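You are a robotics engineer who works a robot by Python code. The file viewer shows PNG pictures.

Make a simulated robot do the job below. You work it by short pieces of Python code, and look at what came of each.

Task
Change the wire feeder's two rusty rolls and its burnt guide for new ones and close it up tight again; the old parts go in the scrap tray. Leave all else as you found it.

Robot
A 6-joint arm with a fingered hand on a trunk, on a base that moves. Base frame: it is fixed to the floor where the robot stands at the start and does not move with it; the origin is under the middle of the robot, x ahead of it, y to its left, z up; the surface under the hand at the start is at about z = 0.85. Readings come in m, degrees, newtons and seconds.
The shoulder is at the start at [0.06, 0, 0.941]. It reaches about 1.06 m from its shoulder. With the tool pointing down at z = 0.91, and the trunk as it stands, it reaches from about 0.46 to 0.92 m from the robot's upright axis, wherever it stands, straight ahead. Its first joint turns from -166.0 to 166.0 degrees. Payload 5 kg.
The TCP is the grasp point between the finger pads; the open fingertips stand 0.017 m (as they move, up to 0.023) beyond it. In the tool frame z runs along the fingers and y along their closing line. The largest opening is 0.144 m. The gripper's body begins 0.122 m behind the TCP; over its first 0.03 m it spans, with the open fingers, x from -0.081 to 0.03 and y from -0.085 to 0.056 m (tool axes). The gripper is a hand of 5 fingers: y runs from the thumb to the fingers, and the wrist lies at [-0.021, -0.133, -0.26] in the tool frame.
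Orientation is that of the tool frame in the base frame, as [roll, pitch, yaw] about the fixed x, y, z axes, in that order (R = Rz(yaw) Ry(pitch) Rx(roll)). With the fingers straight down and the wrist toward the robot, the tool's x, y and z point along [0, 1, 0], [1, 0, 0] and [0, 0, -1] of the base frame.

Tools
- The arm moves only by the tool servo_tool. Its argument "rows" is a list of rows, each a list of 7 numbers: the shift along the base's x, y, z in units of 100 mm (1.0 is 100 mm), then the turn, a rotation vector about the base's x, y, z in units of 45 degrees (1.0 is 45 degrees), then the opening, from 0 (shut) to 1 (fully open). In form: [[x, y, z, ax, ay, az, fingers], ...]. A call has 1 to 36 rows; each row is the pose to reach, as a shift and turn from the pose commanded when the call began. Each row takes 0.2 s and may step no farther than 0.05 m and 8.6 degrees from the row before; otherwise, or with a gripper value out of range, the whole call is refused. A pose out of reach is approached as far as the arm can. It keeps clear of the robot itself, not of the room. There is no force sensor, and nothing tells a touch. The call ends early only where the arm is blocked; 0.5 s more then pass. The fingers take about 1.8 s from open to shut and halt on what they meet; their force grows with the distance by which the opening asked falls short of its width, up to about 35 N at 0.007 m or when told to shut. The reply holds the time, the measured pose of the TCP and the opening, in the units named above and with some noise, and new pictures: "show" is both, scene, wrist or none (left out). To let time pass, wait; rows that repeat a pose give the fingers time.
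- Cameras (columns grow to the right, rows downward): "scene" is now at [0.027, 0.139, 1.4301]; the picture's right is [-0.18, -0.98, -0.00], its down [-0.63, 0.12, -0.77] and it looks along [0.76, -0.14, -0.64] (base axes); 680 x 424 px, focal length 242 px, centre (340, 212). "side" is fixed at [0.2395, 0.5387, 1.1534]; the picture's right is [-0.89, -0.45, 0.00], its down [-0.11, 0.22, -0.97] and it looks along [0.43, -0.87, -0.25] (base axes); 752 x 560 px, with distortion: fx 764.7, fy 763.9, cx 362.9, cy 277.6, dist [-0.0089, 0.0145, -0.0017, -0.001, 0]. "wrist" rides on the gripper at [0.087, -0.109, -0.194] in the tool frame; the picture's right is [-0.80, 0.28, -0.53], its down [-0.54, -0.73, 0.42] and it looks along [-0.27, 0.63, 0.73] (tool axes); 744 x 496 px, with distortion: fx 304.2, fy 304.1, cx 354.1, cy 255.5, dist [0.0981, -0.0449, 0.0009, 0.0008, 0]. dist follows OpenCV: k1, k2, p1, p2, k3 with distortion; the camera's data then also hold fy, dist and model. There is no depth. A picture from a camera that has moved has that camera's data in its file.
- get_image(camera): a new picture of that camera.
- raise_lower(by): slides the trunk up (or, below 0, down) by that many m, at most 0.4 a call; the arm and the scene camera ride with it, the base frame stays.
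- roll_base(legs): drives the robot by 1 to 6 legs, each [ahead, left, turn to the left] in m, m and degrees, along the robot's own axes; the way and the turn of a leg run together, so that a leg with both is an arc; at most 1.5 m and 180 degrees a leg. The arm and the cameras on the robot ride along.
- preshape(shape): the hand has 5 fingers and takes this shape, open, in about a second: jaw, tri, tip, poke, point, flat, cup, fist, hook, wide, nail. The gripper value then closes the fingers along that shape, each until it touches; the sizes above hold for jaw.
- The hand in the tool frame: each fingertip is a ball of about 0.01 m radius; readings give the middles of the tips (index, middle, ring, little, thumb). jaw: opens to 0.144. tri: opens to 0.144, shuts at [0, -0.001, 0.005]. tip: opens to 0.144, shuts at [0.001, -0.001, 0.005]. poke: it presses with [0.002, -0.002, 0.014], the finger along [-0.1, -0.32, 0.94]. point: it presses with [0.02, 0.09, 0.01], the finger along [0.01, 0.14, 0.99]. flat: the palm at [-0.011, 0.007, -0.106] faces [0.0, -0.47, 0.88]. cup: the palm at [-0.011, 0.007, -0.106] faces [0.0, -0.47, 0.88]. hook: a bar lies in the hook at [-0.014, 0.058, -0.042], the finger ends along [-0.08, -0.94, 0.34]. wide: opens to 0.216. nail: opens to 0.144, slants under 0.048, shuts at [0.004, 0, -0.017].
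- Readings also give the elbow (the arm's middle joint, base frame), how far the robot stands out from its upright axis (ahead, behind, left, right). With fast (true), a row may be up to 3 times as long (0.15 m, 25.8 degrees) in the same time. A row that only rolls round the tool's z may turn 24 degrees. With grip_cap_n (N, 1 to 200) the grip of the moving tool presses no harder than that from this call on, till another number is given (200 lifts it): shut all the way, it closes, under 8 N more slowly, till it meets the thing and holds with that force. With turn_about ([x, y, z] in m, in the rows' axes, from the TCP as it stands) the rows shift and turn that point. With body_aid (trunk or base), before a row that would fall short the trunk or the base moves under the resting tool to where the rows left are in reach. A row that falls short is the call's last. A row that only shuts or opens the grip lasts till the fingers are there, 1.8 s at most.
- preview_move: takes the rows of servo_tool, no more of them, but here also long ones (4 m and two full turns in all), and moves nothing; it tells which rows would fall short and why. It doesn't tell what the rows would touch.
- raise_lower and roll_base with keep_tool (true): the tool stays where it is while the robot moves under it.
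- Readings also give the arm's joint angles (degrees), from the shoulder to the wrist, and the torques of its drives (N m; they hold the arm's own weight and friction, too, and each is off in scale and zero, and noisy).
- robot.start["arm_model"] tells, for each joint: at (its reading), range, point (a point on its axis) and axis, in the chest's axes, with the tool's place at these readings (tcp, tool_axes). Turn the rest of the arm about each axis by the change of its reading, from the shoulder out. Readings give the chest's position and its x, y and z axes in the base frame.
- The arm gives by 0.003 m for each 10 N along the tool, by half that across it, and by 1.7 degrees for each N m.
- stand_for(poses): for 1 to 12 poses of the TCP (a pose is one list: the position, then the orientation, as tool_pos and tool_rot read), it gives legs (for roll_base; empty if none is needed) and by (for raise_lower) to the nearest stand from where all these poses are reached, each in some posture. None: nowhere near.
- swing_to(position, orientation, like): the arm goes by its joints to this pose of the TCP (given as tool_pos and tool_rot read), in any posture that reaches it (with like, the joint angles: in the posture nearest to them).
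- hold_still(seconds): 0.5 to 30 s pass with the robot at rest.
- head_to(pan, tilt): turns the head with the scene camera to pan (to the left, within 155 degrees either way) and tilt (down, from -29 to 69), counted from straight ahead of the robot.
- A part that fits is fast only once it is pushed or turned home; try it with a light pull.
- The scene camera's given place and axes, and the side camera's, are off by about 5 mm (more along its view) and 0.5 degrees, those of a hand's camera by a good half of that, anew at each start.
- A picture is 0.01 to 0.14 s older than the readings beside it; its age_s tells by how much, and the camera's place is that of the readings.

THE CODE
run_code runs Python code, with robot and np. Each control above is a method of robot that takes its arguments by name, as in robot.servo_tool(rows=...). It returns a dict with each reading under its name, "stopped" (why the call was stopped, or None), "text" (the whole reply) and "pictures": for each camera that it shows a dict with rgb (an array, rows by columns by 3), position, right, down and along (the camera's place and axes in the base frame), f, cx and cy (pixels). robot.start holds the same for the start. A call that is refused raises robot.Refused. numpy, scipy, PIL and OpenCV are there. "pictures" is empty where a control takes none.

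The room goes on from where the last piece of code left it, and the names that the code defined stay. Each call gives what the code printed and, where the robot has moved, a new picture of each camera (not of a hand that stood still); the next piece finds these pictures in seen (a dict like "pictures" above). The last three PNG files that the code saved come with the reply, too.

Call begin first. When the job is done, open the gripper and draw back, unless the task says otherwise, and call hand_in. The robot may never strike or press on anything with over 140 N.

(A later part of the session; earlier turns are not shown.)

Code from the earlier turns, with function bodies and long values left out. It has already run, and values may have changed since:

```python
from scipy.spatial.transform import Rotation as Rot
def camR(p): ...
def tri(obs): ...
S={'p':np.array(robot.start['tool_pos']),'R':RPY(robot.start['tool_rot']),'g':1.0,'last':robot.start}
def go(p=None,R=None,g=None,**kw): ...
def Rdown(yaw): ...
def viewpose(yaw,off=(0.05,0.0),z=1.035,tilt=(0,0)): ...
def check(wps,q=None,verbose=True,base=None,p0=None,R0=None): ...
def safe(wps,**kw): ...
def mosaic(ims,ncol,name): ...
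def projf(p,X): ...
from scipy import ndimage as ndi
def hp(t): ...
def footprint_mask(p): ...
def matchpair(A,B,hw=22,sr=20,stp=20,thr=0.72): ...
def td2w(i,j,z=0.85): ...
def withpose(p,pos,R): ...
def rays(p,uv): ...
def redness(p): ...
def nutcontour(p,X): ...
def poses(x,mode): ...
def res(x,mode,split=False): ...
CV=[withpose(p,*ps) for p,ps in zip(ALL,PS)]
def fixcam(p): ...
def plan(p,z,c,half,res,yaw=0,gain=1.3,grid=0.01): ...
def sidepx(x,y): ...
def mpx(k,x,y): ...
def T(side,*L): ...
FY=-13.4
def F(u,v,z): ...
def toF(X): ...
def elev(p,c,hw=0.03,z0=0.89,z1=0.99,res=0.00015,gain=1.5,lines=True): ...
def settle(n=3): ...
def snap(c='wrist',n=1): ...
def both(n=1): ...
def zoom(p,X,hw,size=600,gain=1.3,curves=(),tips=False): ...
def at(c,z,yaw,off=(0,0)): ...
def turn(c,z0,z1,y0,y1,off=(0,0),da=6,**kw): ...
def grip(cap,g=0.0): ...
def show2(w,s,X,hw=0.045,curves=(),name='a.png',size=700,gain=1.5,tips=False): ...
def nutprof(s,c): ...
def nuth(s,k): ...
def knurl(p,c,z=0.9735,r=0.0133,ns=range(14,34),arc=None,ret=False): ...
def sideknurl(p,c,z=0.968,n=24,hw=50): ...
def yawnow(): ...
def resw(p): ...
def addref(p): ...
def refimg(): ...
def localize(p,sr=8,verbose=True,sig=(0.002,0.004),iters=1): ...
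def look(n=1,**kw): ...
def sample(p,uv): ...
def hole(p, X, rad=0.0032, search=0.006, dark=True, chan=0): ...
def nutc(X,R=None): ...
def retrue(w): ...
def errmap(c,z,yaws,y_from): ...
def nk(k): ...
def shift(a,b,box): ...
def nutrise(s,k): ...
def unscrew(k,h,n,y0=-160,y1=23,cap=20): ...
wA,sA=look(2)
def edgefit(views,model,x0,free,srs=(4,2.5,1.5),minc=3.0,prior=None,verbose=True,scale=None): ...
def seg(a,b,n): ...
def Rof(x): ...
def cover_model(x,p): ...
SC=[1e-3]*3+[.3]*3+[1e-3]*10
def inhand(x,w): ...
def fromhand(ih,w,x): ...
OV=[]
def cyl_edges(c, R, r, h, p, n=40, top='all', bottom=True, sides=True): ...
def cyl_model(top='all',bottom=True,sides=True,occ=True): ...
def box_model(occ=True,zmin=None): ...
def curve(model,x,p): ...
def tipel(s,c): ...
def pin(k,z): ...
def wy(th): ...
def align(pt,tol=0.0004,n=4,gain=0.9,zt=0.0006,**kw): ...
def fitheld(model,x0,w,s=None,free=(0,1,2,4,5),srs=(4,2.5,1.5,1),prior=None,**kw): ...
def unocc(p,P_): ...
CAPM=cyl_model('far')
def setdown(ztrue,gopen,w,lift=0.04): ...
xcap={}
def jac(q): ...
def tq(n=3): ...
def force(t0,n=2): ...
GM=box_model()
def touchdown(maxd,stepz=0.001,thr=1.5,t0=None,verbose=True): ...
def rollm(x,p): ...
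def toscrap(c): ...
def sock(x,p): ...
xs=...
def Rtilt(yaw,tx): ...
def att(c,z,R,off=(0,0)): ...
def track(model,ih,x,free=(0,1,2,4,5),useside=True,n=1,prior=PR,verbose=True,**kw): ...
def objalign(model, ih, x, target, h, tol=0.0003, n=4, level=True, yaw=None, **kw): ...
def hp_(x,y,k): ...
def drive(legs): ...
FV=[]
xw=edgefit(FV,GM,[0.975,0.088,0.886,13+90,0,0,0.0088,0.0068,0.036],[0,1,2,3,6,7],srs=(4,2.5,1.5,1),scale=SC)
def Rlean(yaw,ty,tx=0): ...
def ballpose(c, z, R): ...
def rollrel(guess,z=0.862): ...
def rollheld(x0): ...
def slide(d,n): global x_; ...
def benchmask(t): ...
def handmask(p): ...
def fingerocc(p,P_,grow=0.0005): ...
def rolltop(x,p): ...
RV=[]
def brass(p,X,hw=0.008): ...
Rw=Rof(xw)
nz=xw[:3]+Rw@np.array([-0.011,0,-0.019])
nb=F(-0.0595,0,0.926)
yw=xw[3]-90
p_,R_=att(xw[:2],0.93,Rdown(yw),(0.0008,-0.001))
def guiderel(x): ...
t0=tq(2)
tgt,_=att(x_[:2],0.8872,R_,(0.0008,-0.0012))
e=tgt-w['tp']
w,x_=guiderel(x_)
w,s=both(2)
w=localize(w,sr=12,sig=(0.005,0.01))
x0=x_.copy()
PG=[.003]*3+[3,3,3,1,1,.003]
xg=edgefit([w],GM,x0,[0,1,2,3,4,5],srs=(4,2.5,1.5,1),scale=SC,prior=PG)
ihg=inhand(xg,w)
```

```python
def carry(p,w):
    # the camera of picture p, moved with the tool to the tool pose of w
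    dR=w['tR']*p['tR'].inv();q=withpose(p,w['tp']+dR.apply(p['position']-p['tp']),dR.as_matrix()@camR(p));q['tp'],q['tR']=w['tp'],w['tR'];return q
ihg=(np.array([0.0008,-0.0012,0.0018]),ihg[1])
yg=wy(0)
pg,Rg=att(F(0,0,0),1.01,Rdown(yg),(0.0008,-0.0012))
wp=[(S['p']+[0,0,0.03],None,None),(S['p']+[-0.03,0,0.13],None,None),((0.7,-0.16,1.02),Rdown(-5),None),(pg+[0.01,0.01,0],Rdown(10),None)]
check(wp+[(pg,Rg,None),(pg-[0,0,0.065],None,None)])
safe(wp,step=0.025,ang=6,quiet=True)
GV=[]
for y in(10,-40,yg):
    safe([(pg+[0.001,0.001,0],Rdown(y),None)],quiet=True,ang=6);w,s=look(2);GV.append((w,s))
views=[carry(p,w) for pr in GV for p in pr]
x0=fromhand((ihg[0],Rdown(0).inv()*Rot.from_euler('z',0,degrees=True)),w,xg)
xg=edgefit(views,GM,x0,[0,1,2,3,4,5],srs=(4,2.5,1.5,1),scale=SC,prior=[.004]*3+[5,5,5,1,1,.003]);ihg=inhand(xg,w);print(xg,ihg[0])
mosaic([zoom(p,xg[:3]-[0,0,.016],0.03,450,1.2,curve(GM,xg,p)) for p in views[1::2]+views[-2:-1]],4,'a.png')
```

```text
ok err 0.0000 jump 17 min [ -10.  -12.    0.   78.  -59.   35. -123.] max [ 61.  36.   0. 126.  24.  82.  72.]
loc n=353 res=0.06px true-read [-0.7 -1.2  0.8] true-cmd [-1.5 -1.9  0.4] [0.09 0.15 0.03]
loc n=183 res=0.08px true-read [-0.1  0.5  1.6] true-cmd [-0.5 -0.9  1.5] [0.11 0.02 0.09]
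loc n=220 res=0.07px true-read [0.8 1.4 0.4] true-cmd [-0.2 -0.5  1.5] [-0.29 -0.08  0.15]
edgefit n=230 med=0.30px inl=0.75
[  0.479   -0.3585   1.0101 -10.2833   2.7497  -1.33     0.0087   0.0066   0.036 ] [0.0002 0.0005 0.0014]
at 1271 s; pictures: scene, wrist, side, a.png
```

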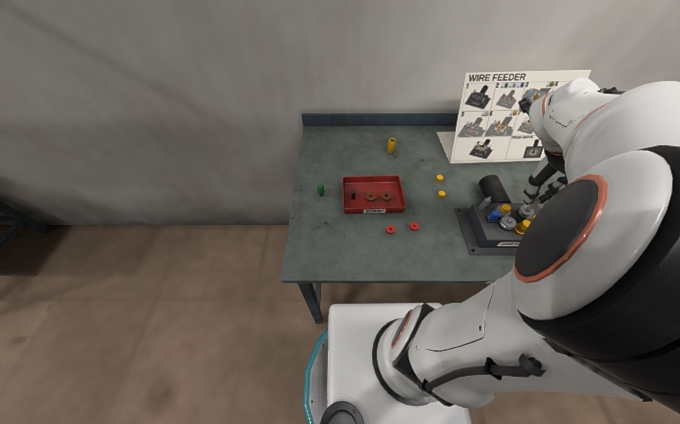

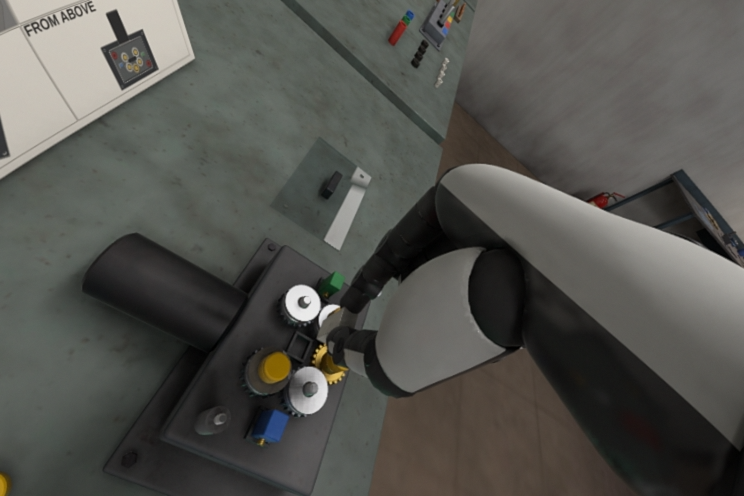

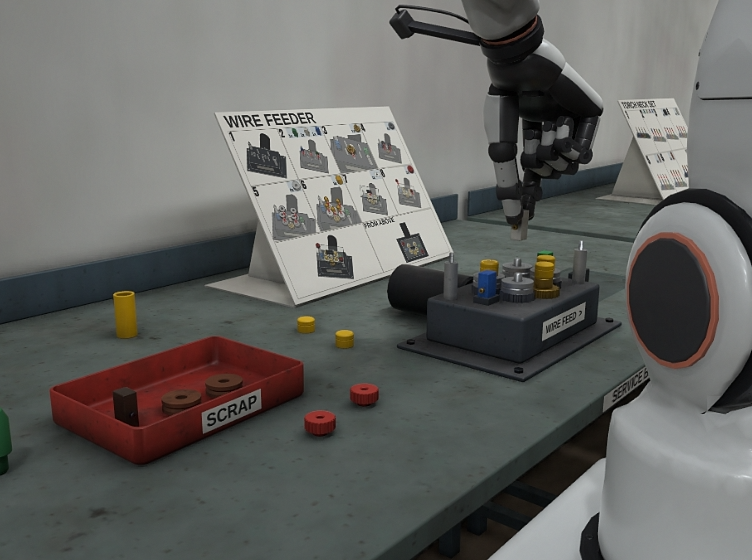

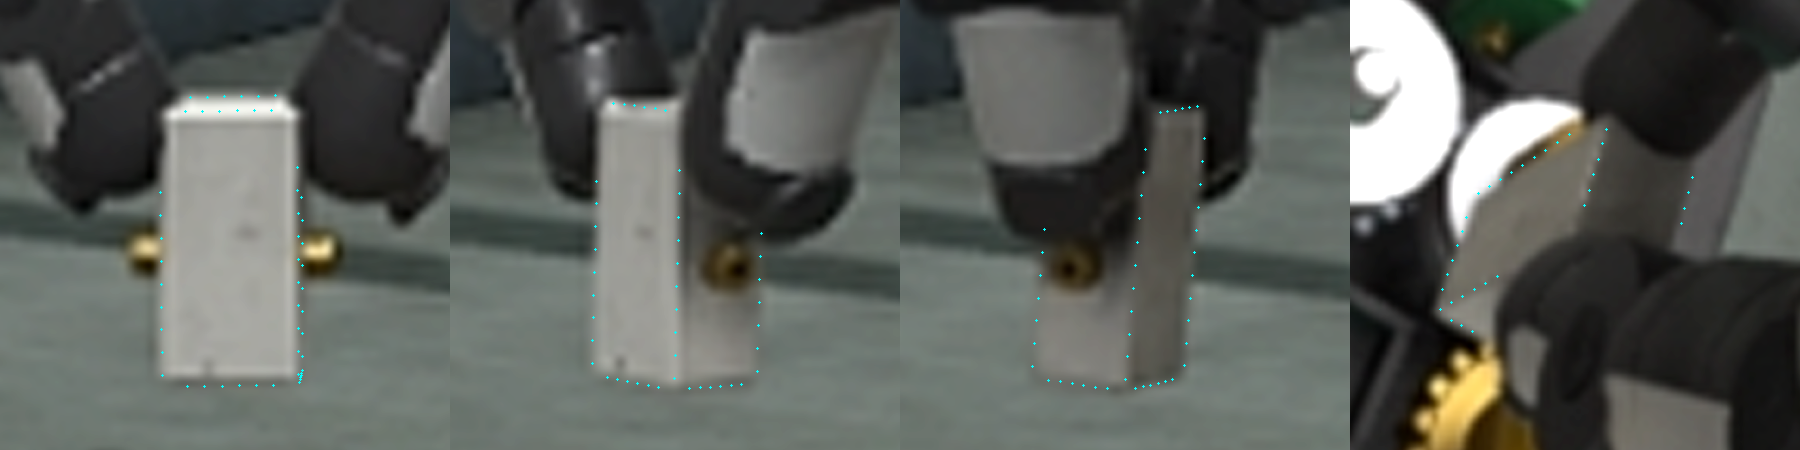

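```python
def moveobj(x,w,target,h,yaw=None,gain=1.0,level=True,**kw):
    Rx=Rof(x);b=x[:3]-h*Rx[:,2];e=np.array(target)-b;dy=0 if yaw is None else (yaw-x[3]+90)%180-90
    dR=Rot.from_euler('z',dy,degrees=True)*(Rot.from_rotvec([-x[4],-x[5],0],degrees=True) if level else Rot.identity())
    ptrue=b+dR.apply(w['tp']-b)+e*gain;print('   err',(e*1e3).round(2),'tilt',x[4:6].round(1),'dyaw %.1f'%dy)
    go(S['p']+ptrue-w['tp'],dR*S['R'],quiet=True,**kw)
SOCK=lambda z:F(0,-0.0001,z)
moveobj(xg,w,SOCK(0.972),0.036,FY,step=0.01)
R0=S['R'];p0=S['p'].copy();GV=[]
for dy in(105,55,0):
    safe([(p0,Rot.from_euler('z',dy,degrees=True)*R0,None)],quiet=True,ang=6);w,s=look(2);GV.append((w,s))
views=[carry(p,w) for pr in GV for p in pr]
xg=edgefit(views,GM,fromhand(ihg,w,xg),[0,1,2,3,4,5,6,7],srs=(2.5,1.5,1),scale=SC,prior=[.004]*3+[5,5,5,.001,.001,.003]);ihg=inhand(xg,w);print(xg,ihg[0])
for i,p in enumerate(views):
    x=edgefit([p],GM,xg,[0,1,2],srs=(1.5,1),scale=SC,prior=[.001]*3+[5,5,5,.001,.001,.003],verbose=False);print(i,((x-xg)[:3]*1e3).round(2))
mosaic([zoom(p,xg[:3]-[0,0,.016],0.03,450,1.2,curve(GM,xg,p)) for p in views[1::2]+views[0:1]],4,'a.png')
```

```text
err [-0.71 -0.68 -2.13] tilt [ 2.7 -1.3] dyaw -3.1
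loc n=289 res=0.06px true-read [-2.  -1.2  0.2] true-cmd [-2.  -1.3  0.3] [0.12 0.14 0.02]
loc n=161 res=0.08px true-read [ 0.5 -0.5  0.7] true-cmd [-1.  -0.   1.5] [0.06 0.12 0.07]
loc n=205 res=0.07px true-read [ 0.7 -0.2 -0.7] true-cmd [-0.2 -1.   1. ] [-0.11  0.13  0.19]
edgefit n=231 med=0.19px inl=0.88
[  0.4796  -0.3579   1.0073 -14.9775   0.7356   0.0681   0.0088   0.0065   0.036 ] [0.0006 0.0003 0.0016]
0 [-0.1  -0.06 -0.3 ]
1 [-0.3  -0.06  0.22]
2 [-0.04  0.18  0.03]
3 [ 0.16 -0.13  0.29]
4 [-0.09  0.04 -0.6 ]
5 [-0.14 -0.07 -0.12]
at 1284 s; pictures: scene, wrist, side, a.png
```

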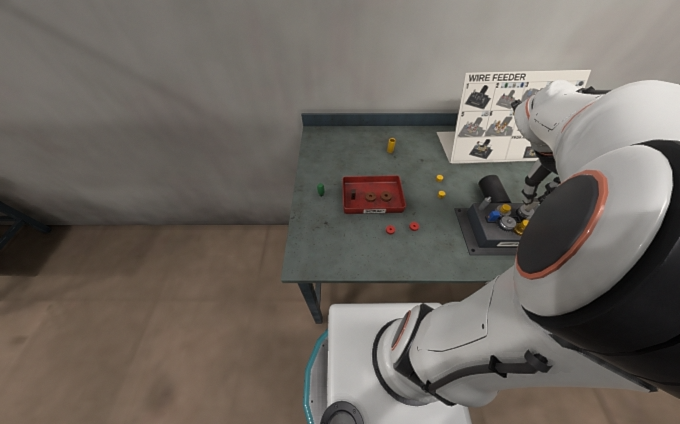

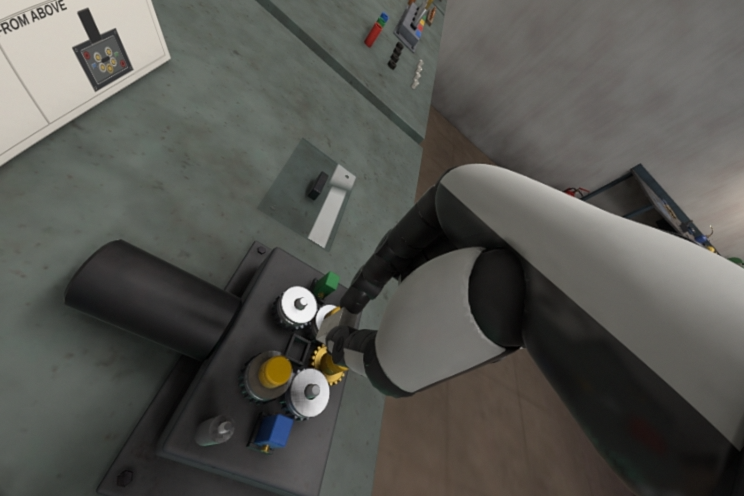

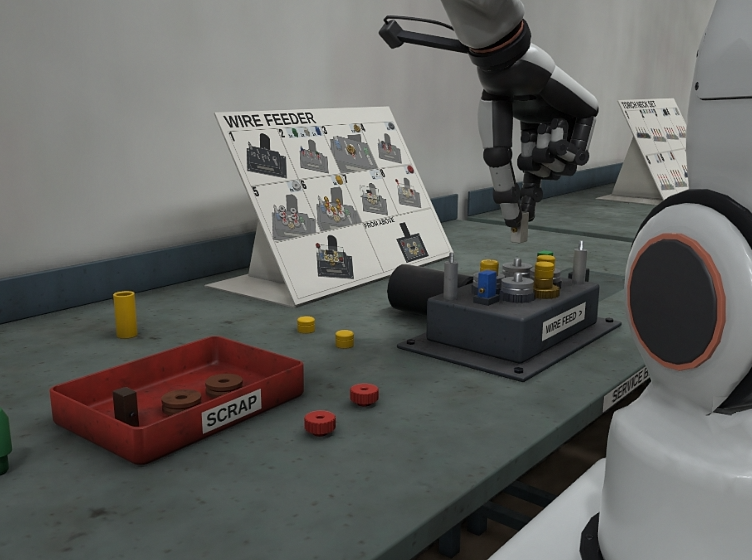

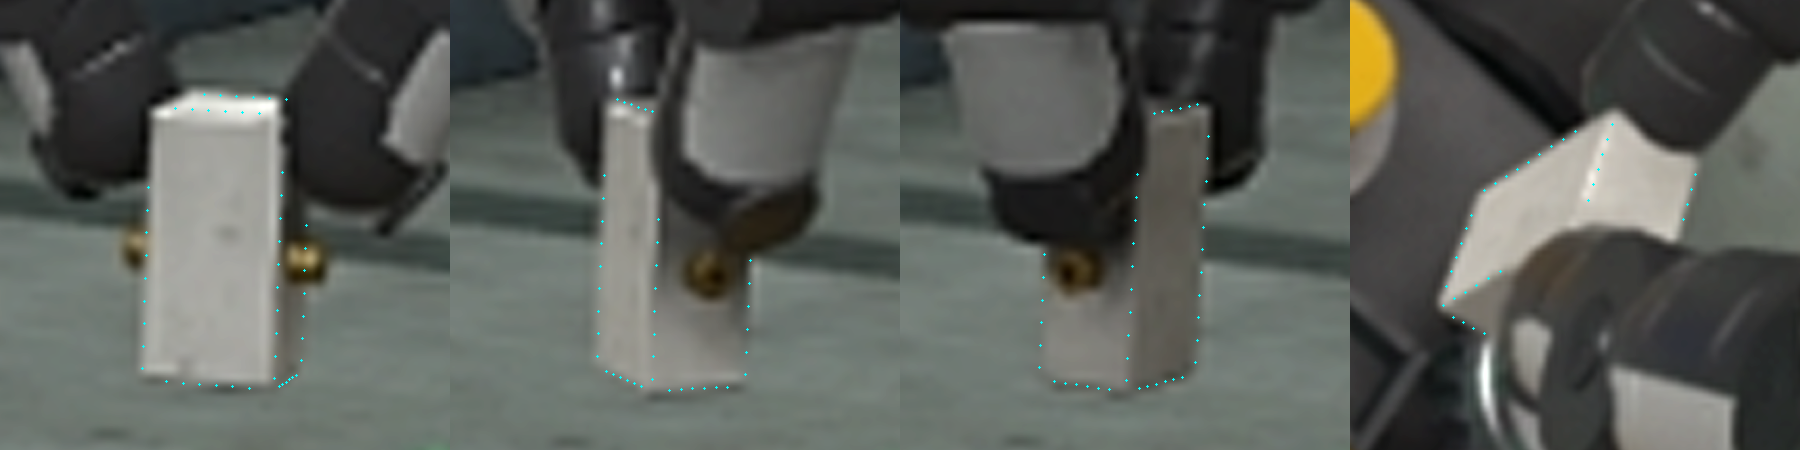

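```python
moveobj(xg,w,SOCK(0.955),0.036,FY-0.2,step=0.008)
w,s=look();xg=fromhand(ihg,w,xg);moveobj(xg,w,SOCK(0.935),0.036,None,level=False,step=0.005)
t0=tq(2)
w,s=look();xg=fromhand(ihg,w,xg);moveobj(xg,w,SOCK(0.9205),0.036,None,level=False,step=0.004);print(force(t0))
for i in range(5):
    w,s=look(verbose=False);xg=fromhand(ihg,w,xg);b=xg[:3]-0.036*Rof(xg)[:,2];e=SOCK(0.9205)-b
    print(toF(b),xg[3:6].round(1))
    if np.linalg.norm(e[:2])<0.0002:break
    if i<4:go(S['p']+0.8*e,quiet=True)
x2=edgefit([w,s],GM,xg,[0,1],srs=(2,1),scale=SC,prior=[.001]*3+[5,5,5,.001,.001,.003],minc=2);print(((x2-xg)[:3]*1e3).round(2))
show2(w,s,F(0,0,0.93),0.035,curve(GM,xg,w)+curve(sock,xs,w),gain=2.2)
```

```text
err [ -0.49  -0.01 -16.32] tilt [0.7 0.1] dyaw 1.4
loc n=201 res=0.06px true-read [ 1.5  0.3 -0.3] true-cmd [ 0.3 -0.7  0.6] [ 0.13 -0.    0.18]
   err [ -0.54  -0.5  -19.66] tilt [ 0.2 -0.1] dyaw 0.0
loc n=200 res=0.06px true-read [-0.1  1.2 -0.6] true-cmd [-0.4 -0.8  1.4] [ 0.15 -0.01  0.18]
   err [  0.68   0.06 -15.3 ] tilt [ 0.3 -0.1] dyaw 0.0
[ 0.3 -0.7 -0.1]
[-0.0006  0.0007  0.92  ] [-13.6   0.3  -0.2]
[-0.0003  0.0002  0.9203] [-13.6   0.3  -0.1]
[-0.0001 -0.0005  0.9209] [-13.6   0.3  -0.1]
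[ 0.0002 -0.0002  0.9203] [-13.6   0.3  -0.1]
[ 0.0002 -0.0001  0.9203] [-13.6   0.3  -0.1]
edgefit n=68 med=0.19px inl=0.82
[0.16 0.21 0.  ]
at 1293 s; pictures: scene, wrist, side, a.png
```

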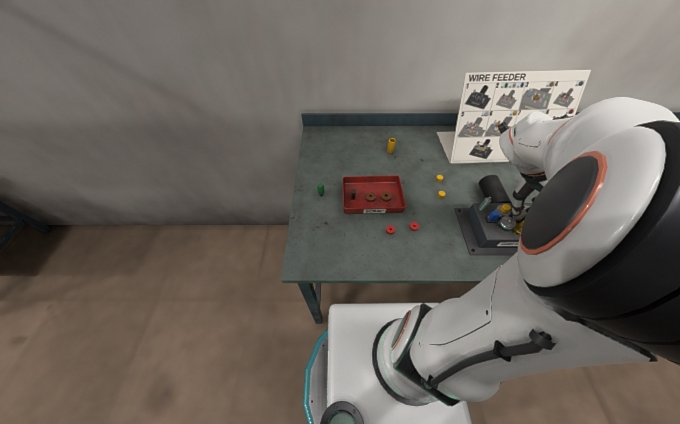

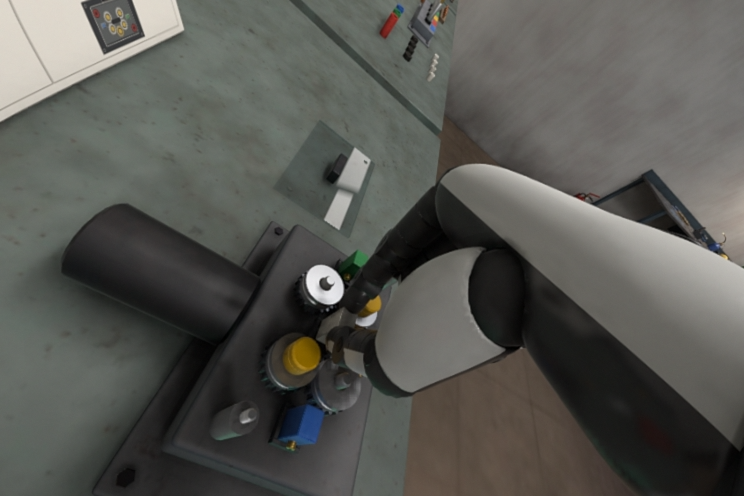

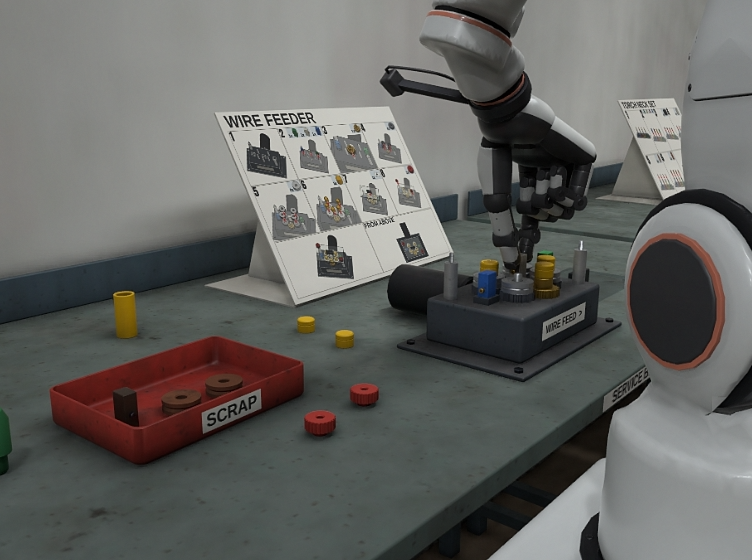

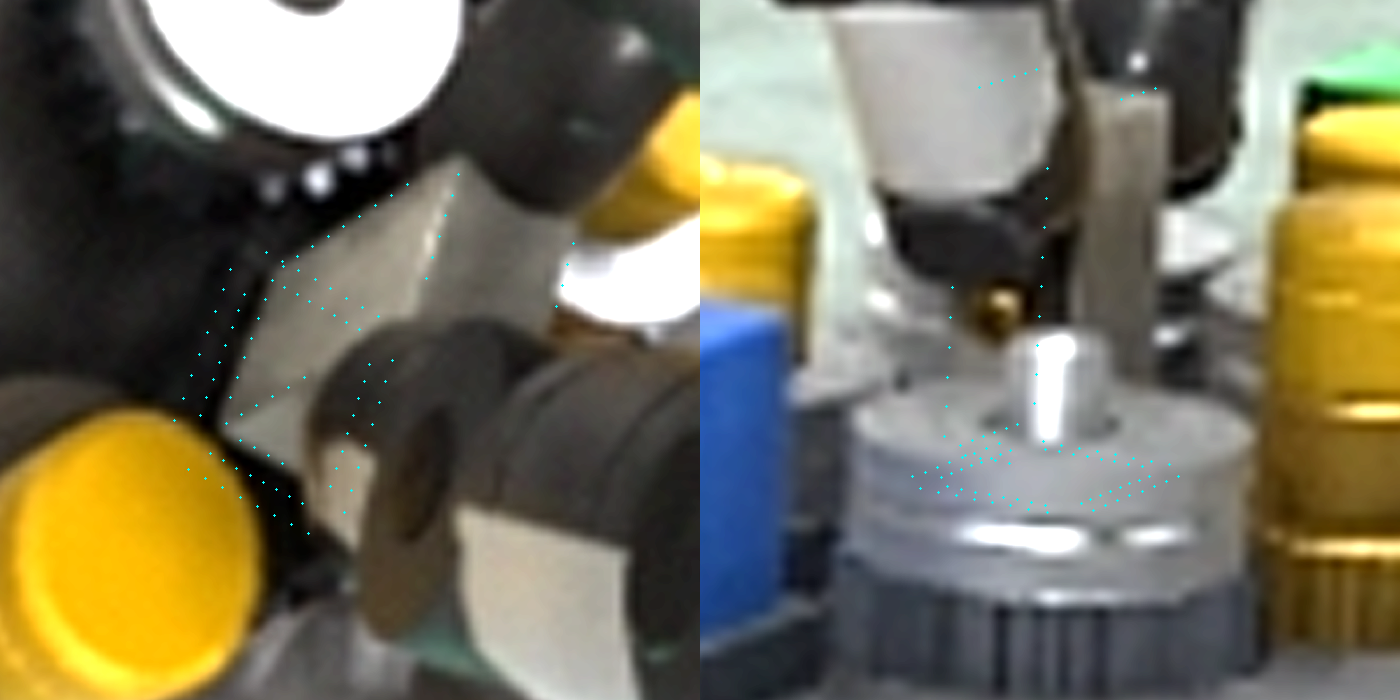

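```python
t0=tq(3);zb=0.9203
for i in range(12):
    go(S['p']-[0,0,0.001],quiet=True);zb-=0.001;f=force(t0);print(round(zb,4),f,S['last']['grip_width'])
    if f[2]>2.5 or abs(f[:2]).max()>4:break
w,s=look(2);xg=fromhand(ihg,w,xg);print('rigid',toF(xg[:3]))
x2=edgefit([w],GM,xg,[0,1,4,5],srs=(2,1),scale=SC,prior=[.001]*3+[5,2,2,.001,.001,.003],minc=2);print(toF(x2[:3]),x2[3:6])
show2(w,s,F(0,0,0.93),0.035,curve(GM,xg,w)+curve(sock,xs,w),gain=2.2)
```

```text
0.9193 [-0.1  0.1  0.1] 0.0137
0.9183 [-0.1 -0.   0.3] 0.0137
0.9173 [0.3 0.2 0.1] 0.0137
0.9163 [0.1 0.6 0.2] 0.0137
0.9153 [0.4 0.8 0.1] 0.0137
0.9143 [0.2 0.8 0.2] 0.0137
0.9133 [0.3 0.7 0.2] 0.0137
0.9123 [0.1 1.  0.3] 0.0137
0.9113 [0.4 0.6 0.2] 0.0137
0.9103 [0.1 0.4 0.8] 0.0137
0.9093 [-0.4  0.7  3.1] 0.0138
loc n=190 res=0.06px true-read [-0.2  0.4 -0.9] true-cmd [ 0.  -0.8  2.2] [ 0.16 -0.09  0.22]
rigid [ 0.0007 -0.0002  0.9467]
edgefit n=34 med=0.14px inl=0.88
[ 0.0013 -0.0006  0.9467] [-13.5759  -1.5362   2.9474]
at 1307 s; pictures: scene, wrist, side, a.png
```

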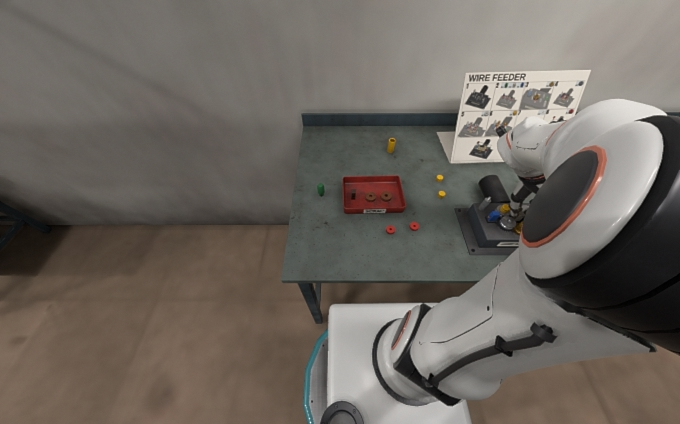

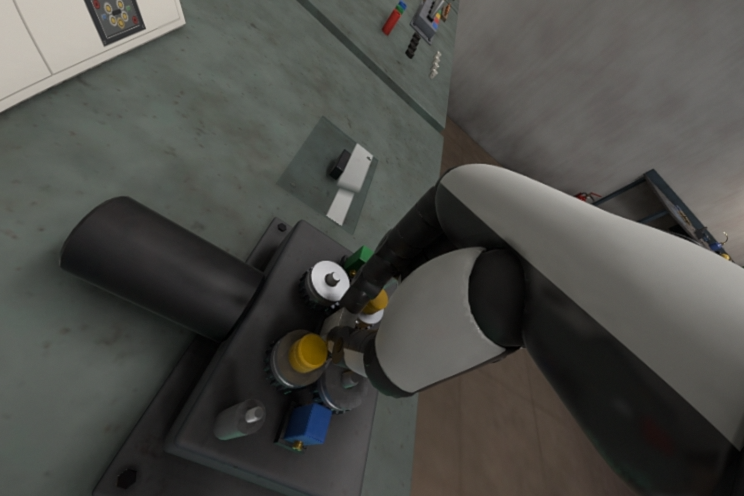

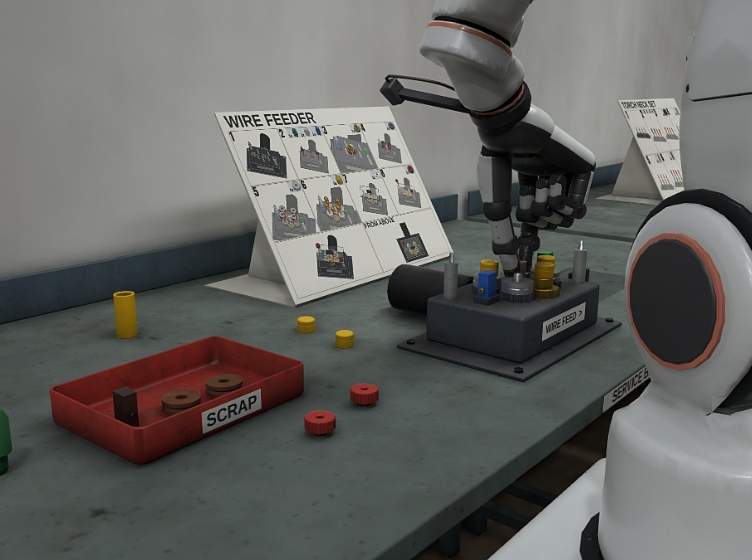

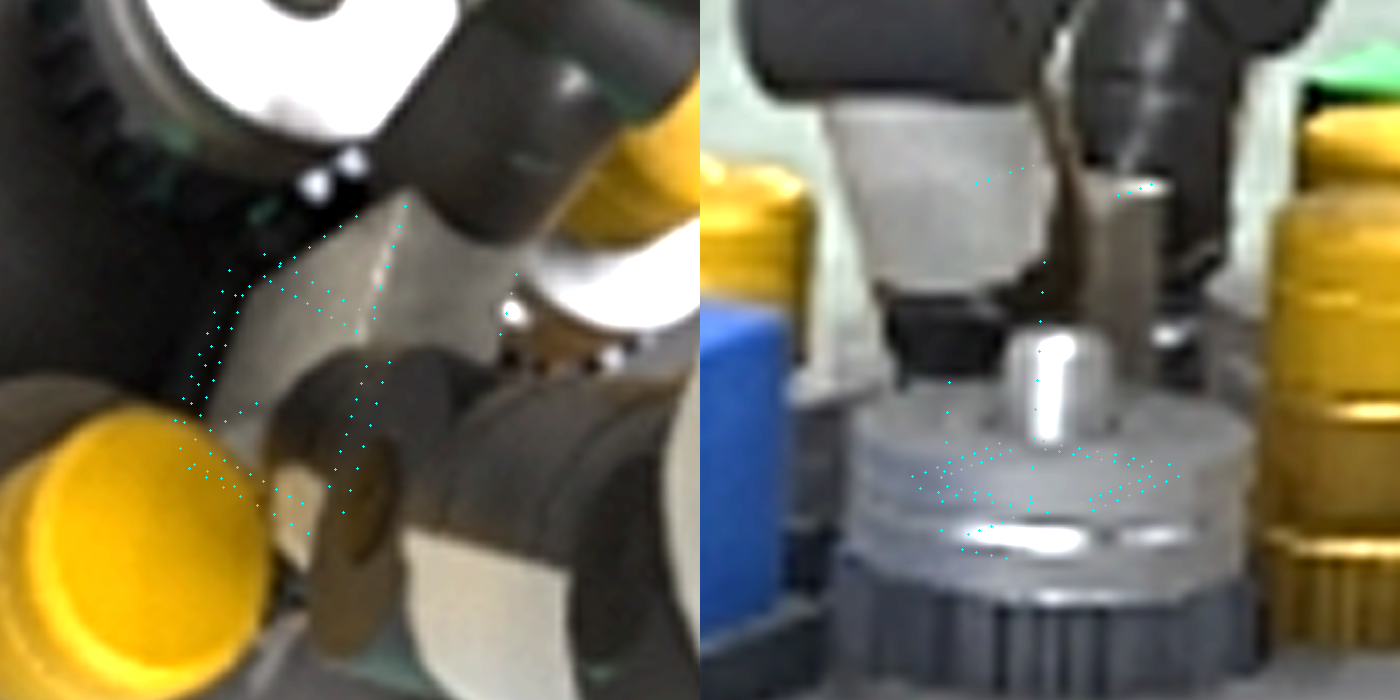

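```python
go(S['p']+[0,0,0.0008],quiet=True);go(g=0.155,quiet=True);settle(3);print(force(t0))
go(S['p']+[0,0,0.02],step=0.003,quiet=True);go(S['p']+[0,0,0.04],step=0.015,quiet=True)
def survey(poses=((-75,(0.07,-0.02),1.0),(-30,(0.08,0.0),1.0),(5,(0.085,0.0),1.0))):
    RV=[]
    for a in poses:
        safe([(*viewpose(*a),None)],quiet=True);w,s=look(2,verbose=False);RV.append(w)
    return RV,s
RV,s=survey()
for k,u in(('blue',-.0705),('mid',0),('green',.0705)):
    x=edgefit(RV,box_model(zmin=0.92),[*F(u,0,0.9457),FY,0,0,0.0087,0.0066,0.035],[0,1,2,3,4,5],srs=(2.5,1.5,1),minc=2,scale=SC,prior=[.003]*3+[5,3,3,1,1,1]);print(k,toF(x[:3]),x[3:6])
mosaic([zoom(p,F(0,0,0.925),0.06,480,1.5) for p in RV+[s]],4,'a.png')
```

```text
[-0.1 -5.8  2.1]
edgefit n=132 med=0.16px inl=0.97
blue [-0.0703  0.      0.9454] [-13.938    0.9679  -2.5093]
edgefit n=138 med=0.25px inl=0.88
mid [-0.0001 -0.0004  0.9461] [-13.2942  -0.3809  -0.7125]
edgefit n=132 med=0.17px inl=0.92
green [ 0.0704 -0.      0.9453] [-15.2592  -5.4172  -3.9592]
at 1320 s; pictures: scene, wrist, side, a.png
```

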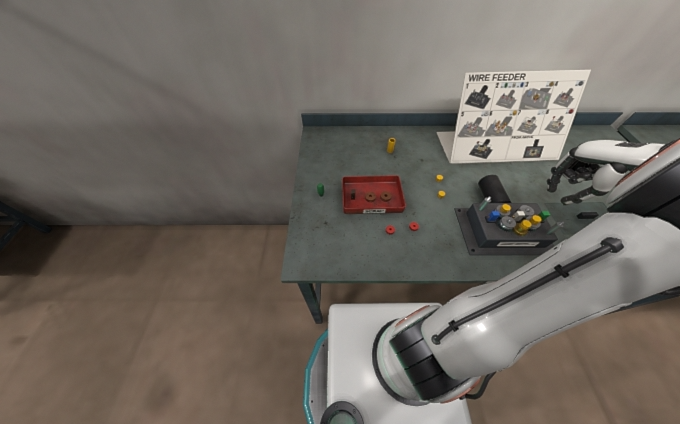

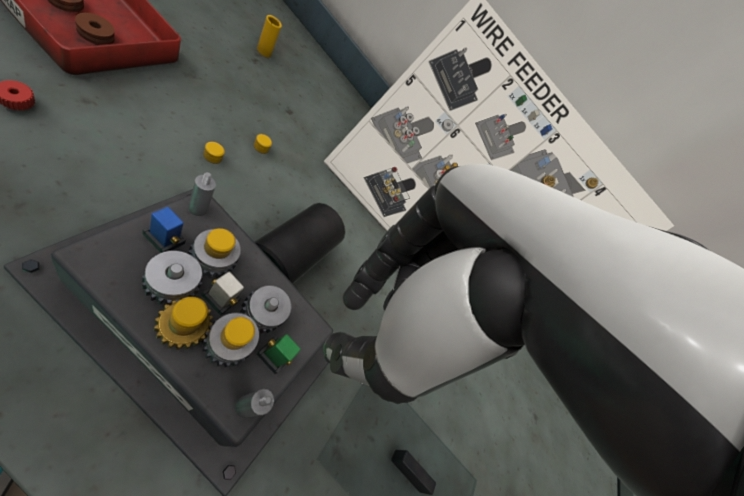

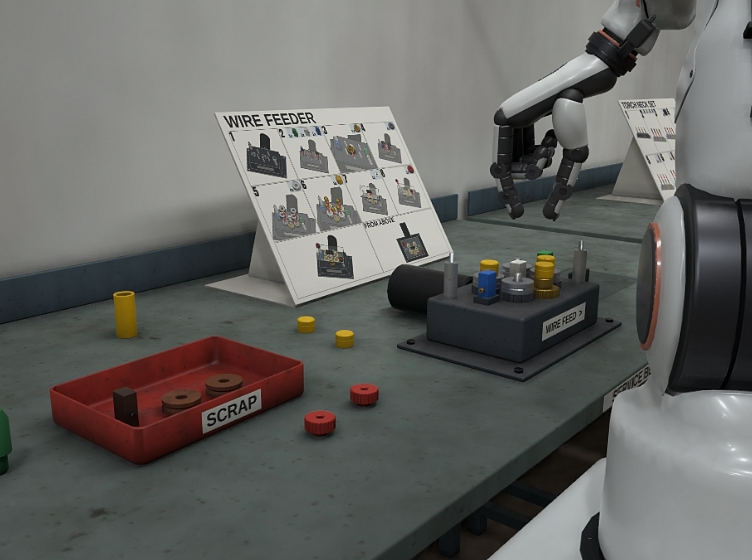

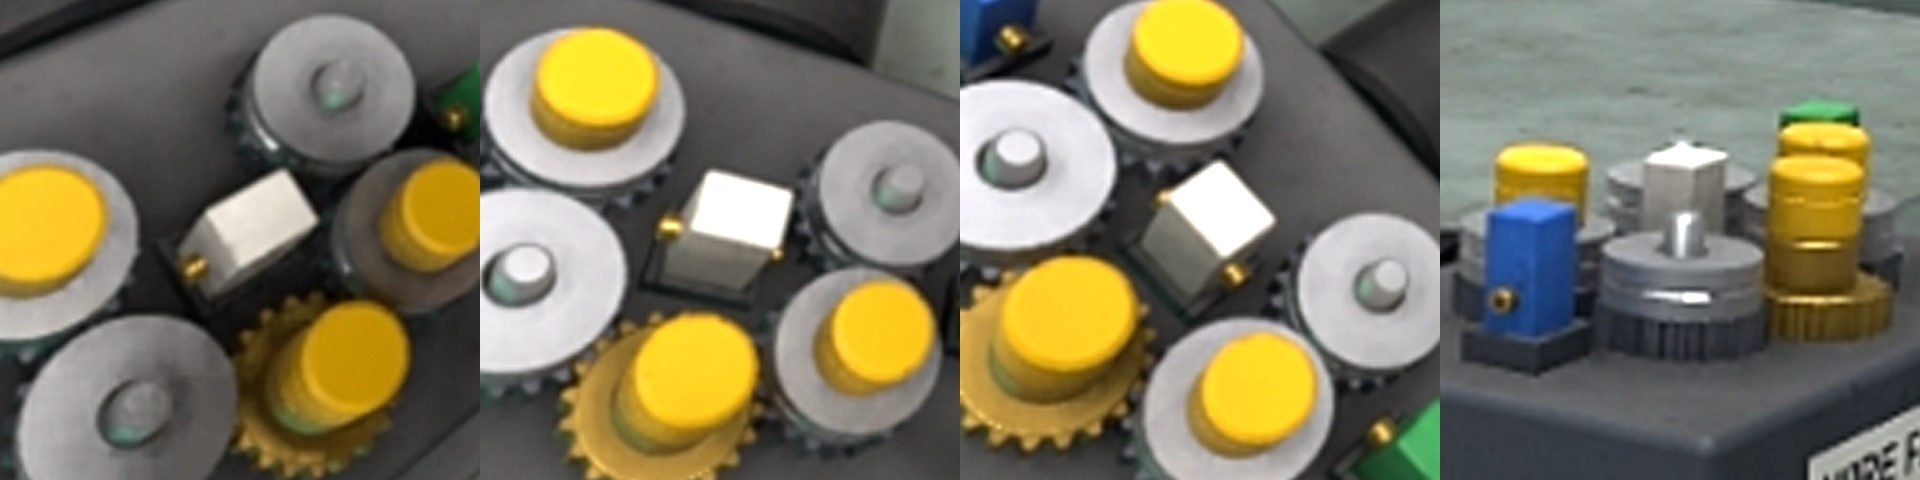

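```python
safe([(S['p']+[0,0,0.04],None,None),((0.52,-0.38,1.06),Rdown(-35),None)],quiet=True)
r=drive([[-0.15,0,0],[0,-0.11,0],[0,0,13]])
robot.head_to(pan=-10.5,tilt=39.5)
w,s=both();w=localize(w,sr=20,sig=(0.01,0.02),iters=2)
# take out the standing offset of the tracked command pose
S['p']=w['tp'].copy();dR=w['tR']*w['cR'].inv();print(dR.as_rotvec(degrees=True))
def pickcap(k,yaw=-25):
    x=xcap[k].copy();p_,R_=att(x[:2],0.90,Rtilt(yaw,1.0),(0.0008,-0.0012))
    safe([(np.r_[S['p'][:2],1.02],None,None),(p_+[0,0,0.1],R_,None),(p_,R_,None)],quiet=True);go(g=0.21,quiet=True)
    w,s=look();x=edgefit([w],CAPM,x,[0,1],scale=SC,srs=(3,1.5,1));print(x[:3])
    p_,_=att(x[:2],0.876,R_,(0.0008,-0.0012));go(S['p']+p_-w['tp'],step=0.006,quiet=True);w,s=align(p_,n=3)
    t0=tq(2);go(S['p']-[0,0,0.005],quiet=True);touchdown(0.008,0.001,1.5,t0)
    w,s=look();print(w['tp']);grip(20);go(S['p']+[0,0,0.008],step=0.002,quiet=True)
    w,s=look(2);x[2]+=0.006;x=edgefit([w,s],CAPM,x,(0,1,2,4,5),srs=(3,2,1),scale=SC,prior=[.003]*3+[1,2,2,1,1]);print(x[:6],inhand(x,w)[0])
    return w,s,x
w,s,xk=pickcap('BR');ihk=inhand(xk,w)
show2(w,s,xk[:3]-[0,0,.008],0.03,curve(CAPM,xk,w),size=500)
```

```text
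None [-0.0011, 0.0089, -0.4] [0.506, 0.319, 0.319, 0.463]
t=1325.2 pos=[0.4439, -0.3616, 1.0597] rot=[180.0, 0.2, 68.2] w=0.0227 stop=None J=[53.1, -3.4, 0.0, 109.4, 13.0, 51.9, -59.6]
loc n=291 res=0.07px true-read [-0.7  0.5 -0.5] true-cmd [-1.3 -1.1  1.5] [ 0.14 -0.08  0.06]
[ 0.144  -0.081   0.0551]
loc n=192 res=0.08px true-read [-0.7  2.3 -0.2] true-cmd [ 0.7  2.4 -0.9] [-0.07 -0.01  0.26]
edgefit n=36 med=0.23px inl=0.81
[ 0.7221 -0.2599  0.8657]
align err [-0.07 -0.48 -0.14]
align err [-0.04 -0.42 -0.27]
align err [ 0.12  0.67 -0.05]
[(1.0, [0.0, 0.1, -0.1]), (2.0, [0.3, 0.2, -0.2]), (3.0, [-0.0, -0.1, -0.1]), (4.0, [-0.0, -0.1, 1.9])]
loc n=134 res=0.09px true-read [-0.7  1.8 -0.5] true-cmd [0.4 2.9 0.3] [-0.05  0.1   0.29]
[ 0.7224 -0.2614  0.8678]
grip w 0.015 tips [0.0018, 0.0164, 0.0058] [-0.012, -0.0037, -0.0827] [-0.0012, -0.0204, 0.0037]
loc n=143 res=0.07px true-read [0.4 3.1 0.2] true-cmd [ 0.6  2.6 -1.3] [-0.08 -0.01  0.26]
edgefit n=60 med=0.13px inl=0.97
[ 0.7224 -0.2596  0.873   8.031  -0.9064 -0.0002] [ 0.0019 -0.0011  0.0012]
at 1346 s; pictures: scene, wrist, side, a.png
```

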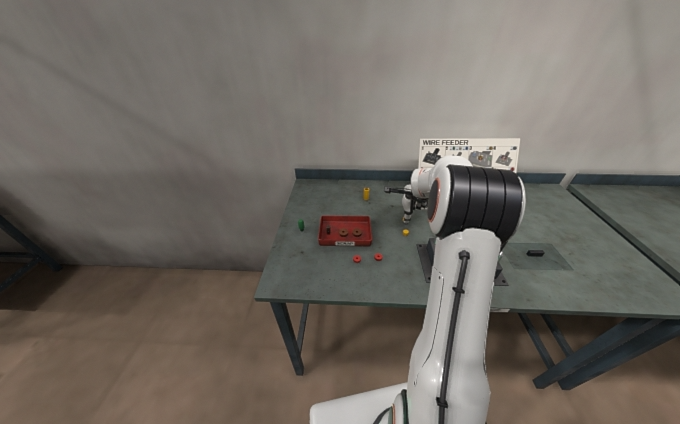

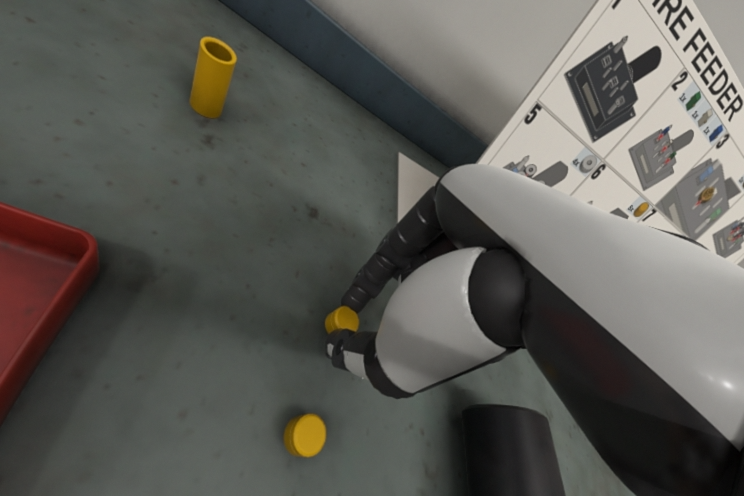

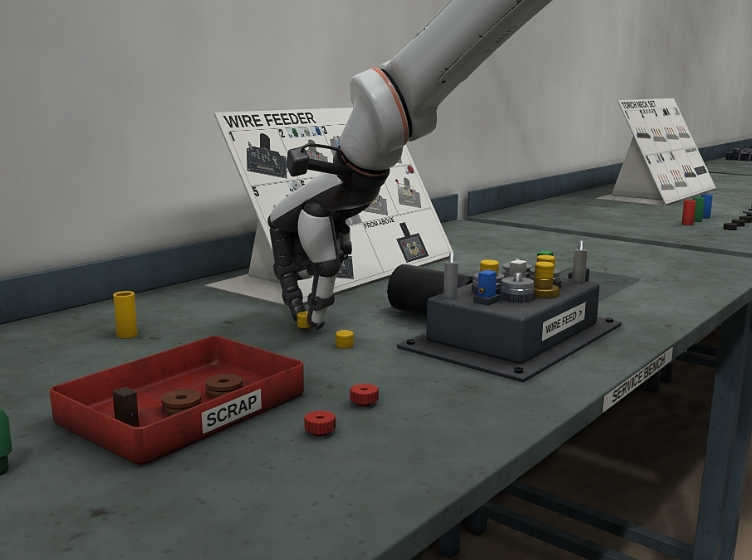

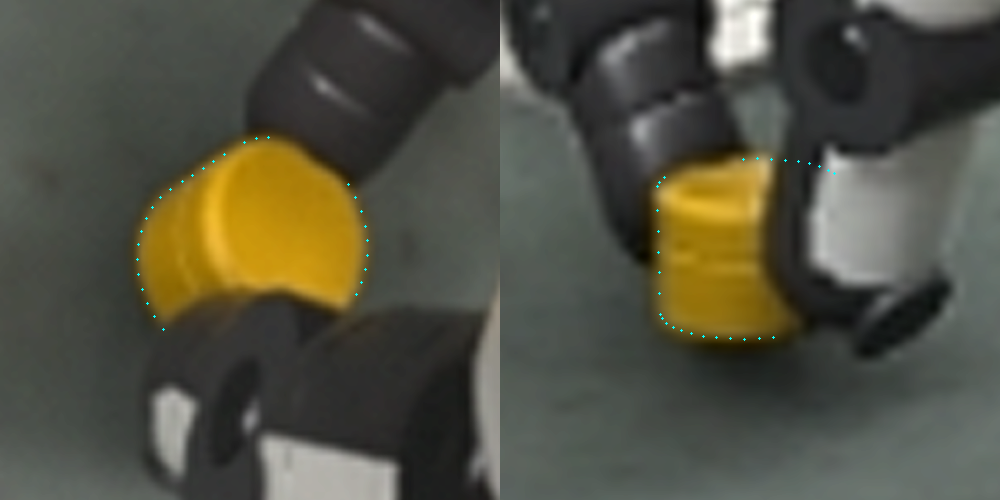

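```python
Rk=Rtilt(wy(57),1.0)
PBR=pin('BR',0.942);print(PBR)
p_,_=att(PBR[:2],0.985,Rk,ihk[0][:2])
safe([(np.r_[S['p'][:2],0.90],None,None)],step=0.01,quiet=True)
safe([(np.r_[S['p'][:2],1.02],None,None),(p_+[0,0,0.035],Rk,None),(p_,Rk,None)],quiet=True)
w,s,xk,ihk=track(CAPM,ihk,xk,n=2,prior=[.003]*3+[1,2,2,1,1])
def circ(c,r):
    a=np.linspace(0,2*np.pi,40);return np.c_[c[0]+r*np.cos(a),c[1]+r*np.sin(a),np.full(40,c[2])]
show2(w,s,np.r_[PBR[:2],0.955],0.045,curve(CAPM,xk,w)+[circ(pin('BR',0.938),0.0048)])
```

```text
[ 0.4903 -0.3953  0.942 ]
obj [  0.4904  -0.3936   0.9833 -13.3213  -2.3794   1.1238] inhand [ 2.02 -0.89  1.52] w 0.015
at 1351 s; pictures: scene, wrist, side, a.png
```

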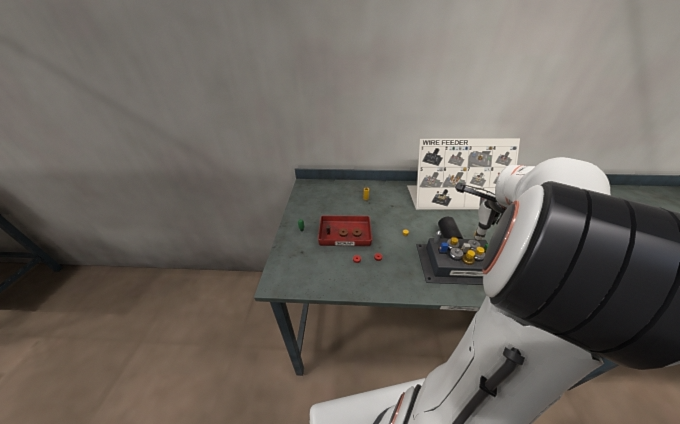

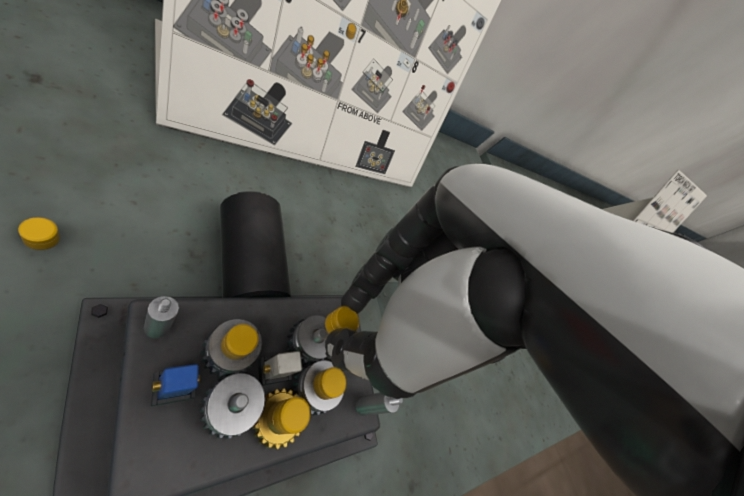

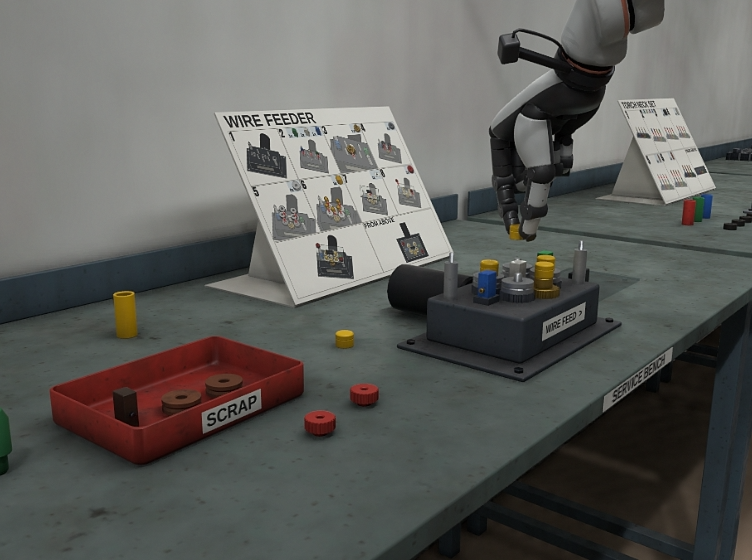

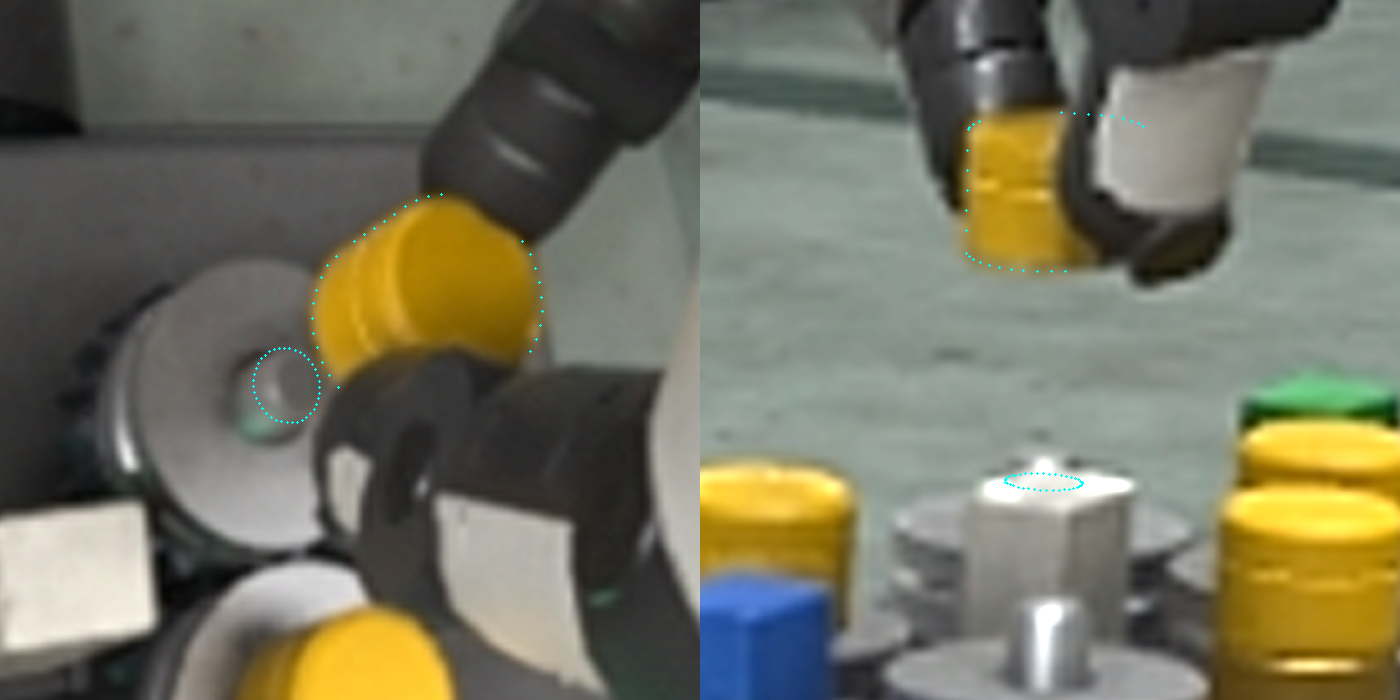

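```python
w,s,xk,ihk=objalign(CAPM,ihk,xk,np.r_[PBR[:2],0.9455],0.0155,level=False,n=4,prior=[.002]*3+[1,1,1,1,1])
show2(w,s,np.r_[PBR[:2],0.948],0.035,curve(CAPM,xk,w)+[circ(pin('BR',0.938),0.0048),circ(pin('BR',0.932),0.018)])
print(w['tp'],S['p'])
```

```text
obj [  0.4903  -0.3938   0.9834 -13.3162  -2.403    0.6694] inhand [ 1.88 -0.9   1.57] w 0.015
   err [  0.18  -0.85 -22.38] tilt 2.5 dyaw 0.0
obj [  0.4913  -0.3949   0.964  -13.2873  -2.2831   0.9733] inhand [ 2.47 -1.2   1.59] w 0.0144
   err [-0.69  0.24 -3.03] tilt 2.5 dyaw 0.0
obj [  0.4907  -0.3948   0.9603 -13.339   -2.4327   0.9665] inhand [ 2.44 -1.22  1.61] w 0.0144
   err [-0.05  0.13  0.67] tilt 2.6 dyaw 0.0
[ 0.4897 -0.3973  0.9619] [ 0.4893 -0.3979  0.9621]
at 1354 s; pictures: scene, wrist, side, a.png
```

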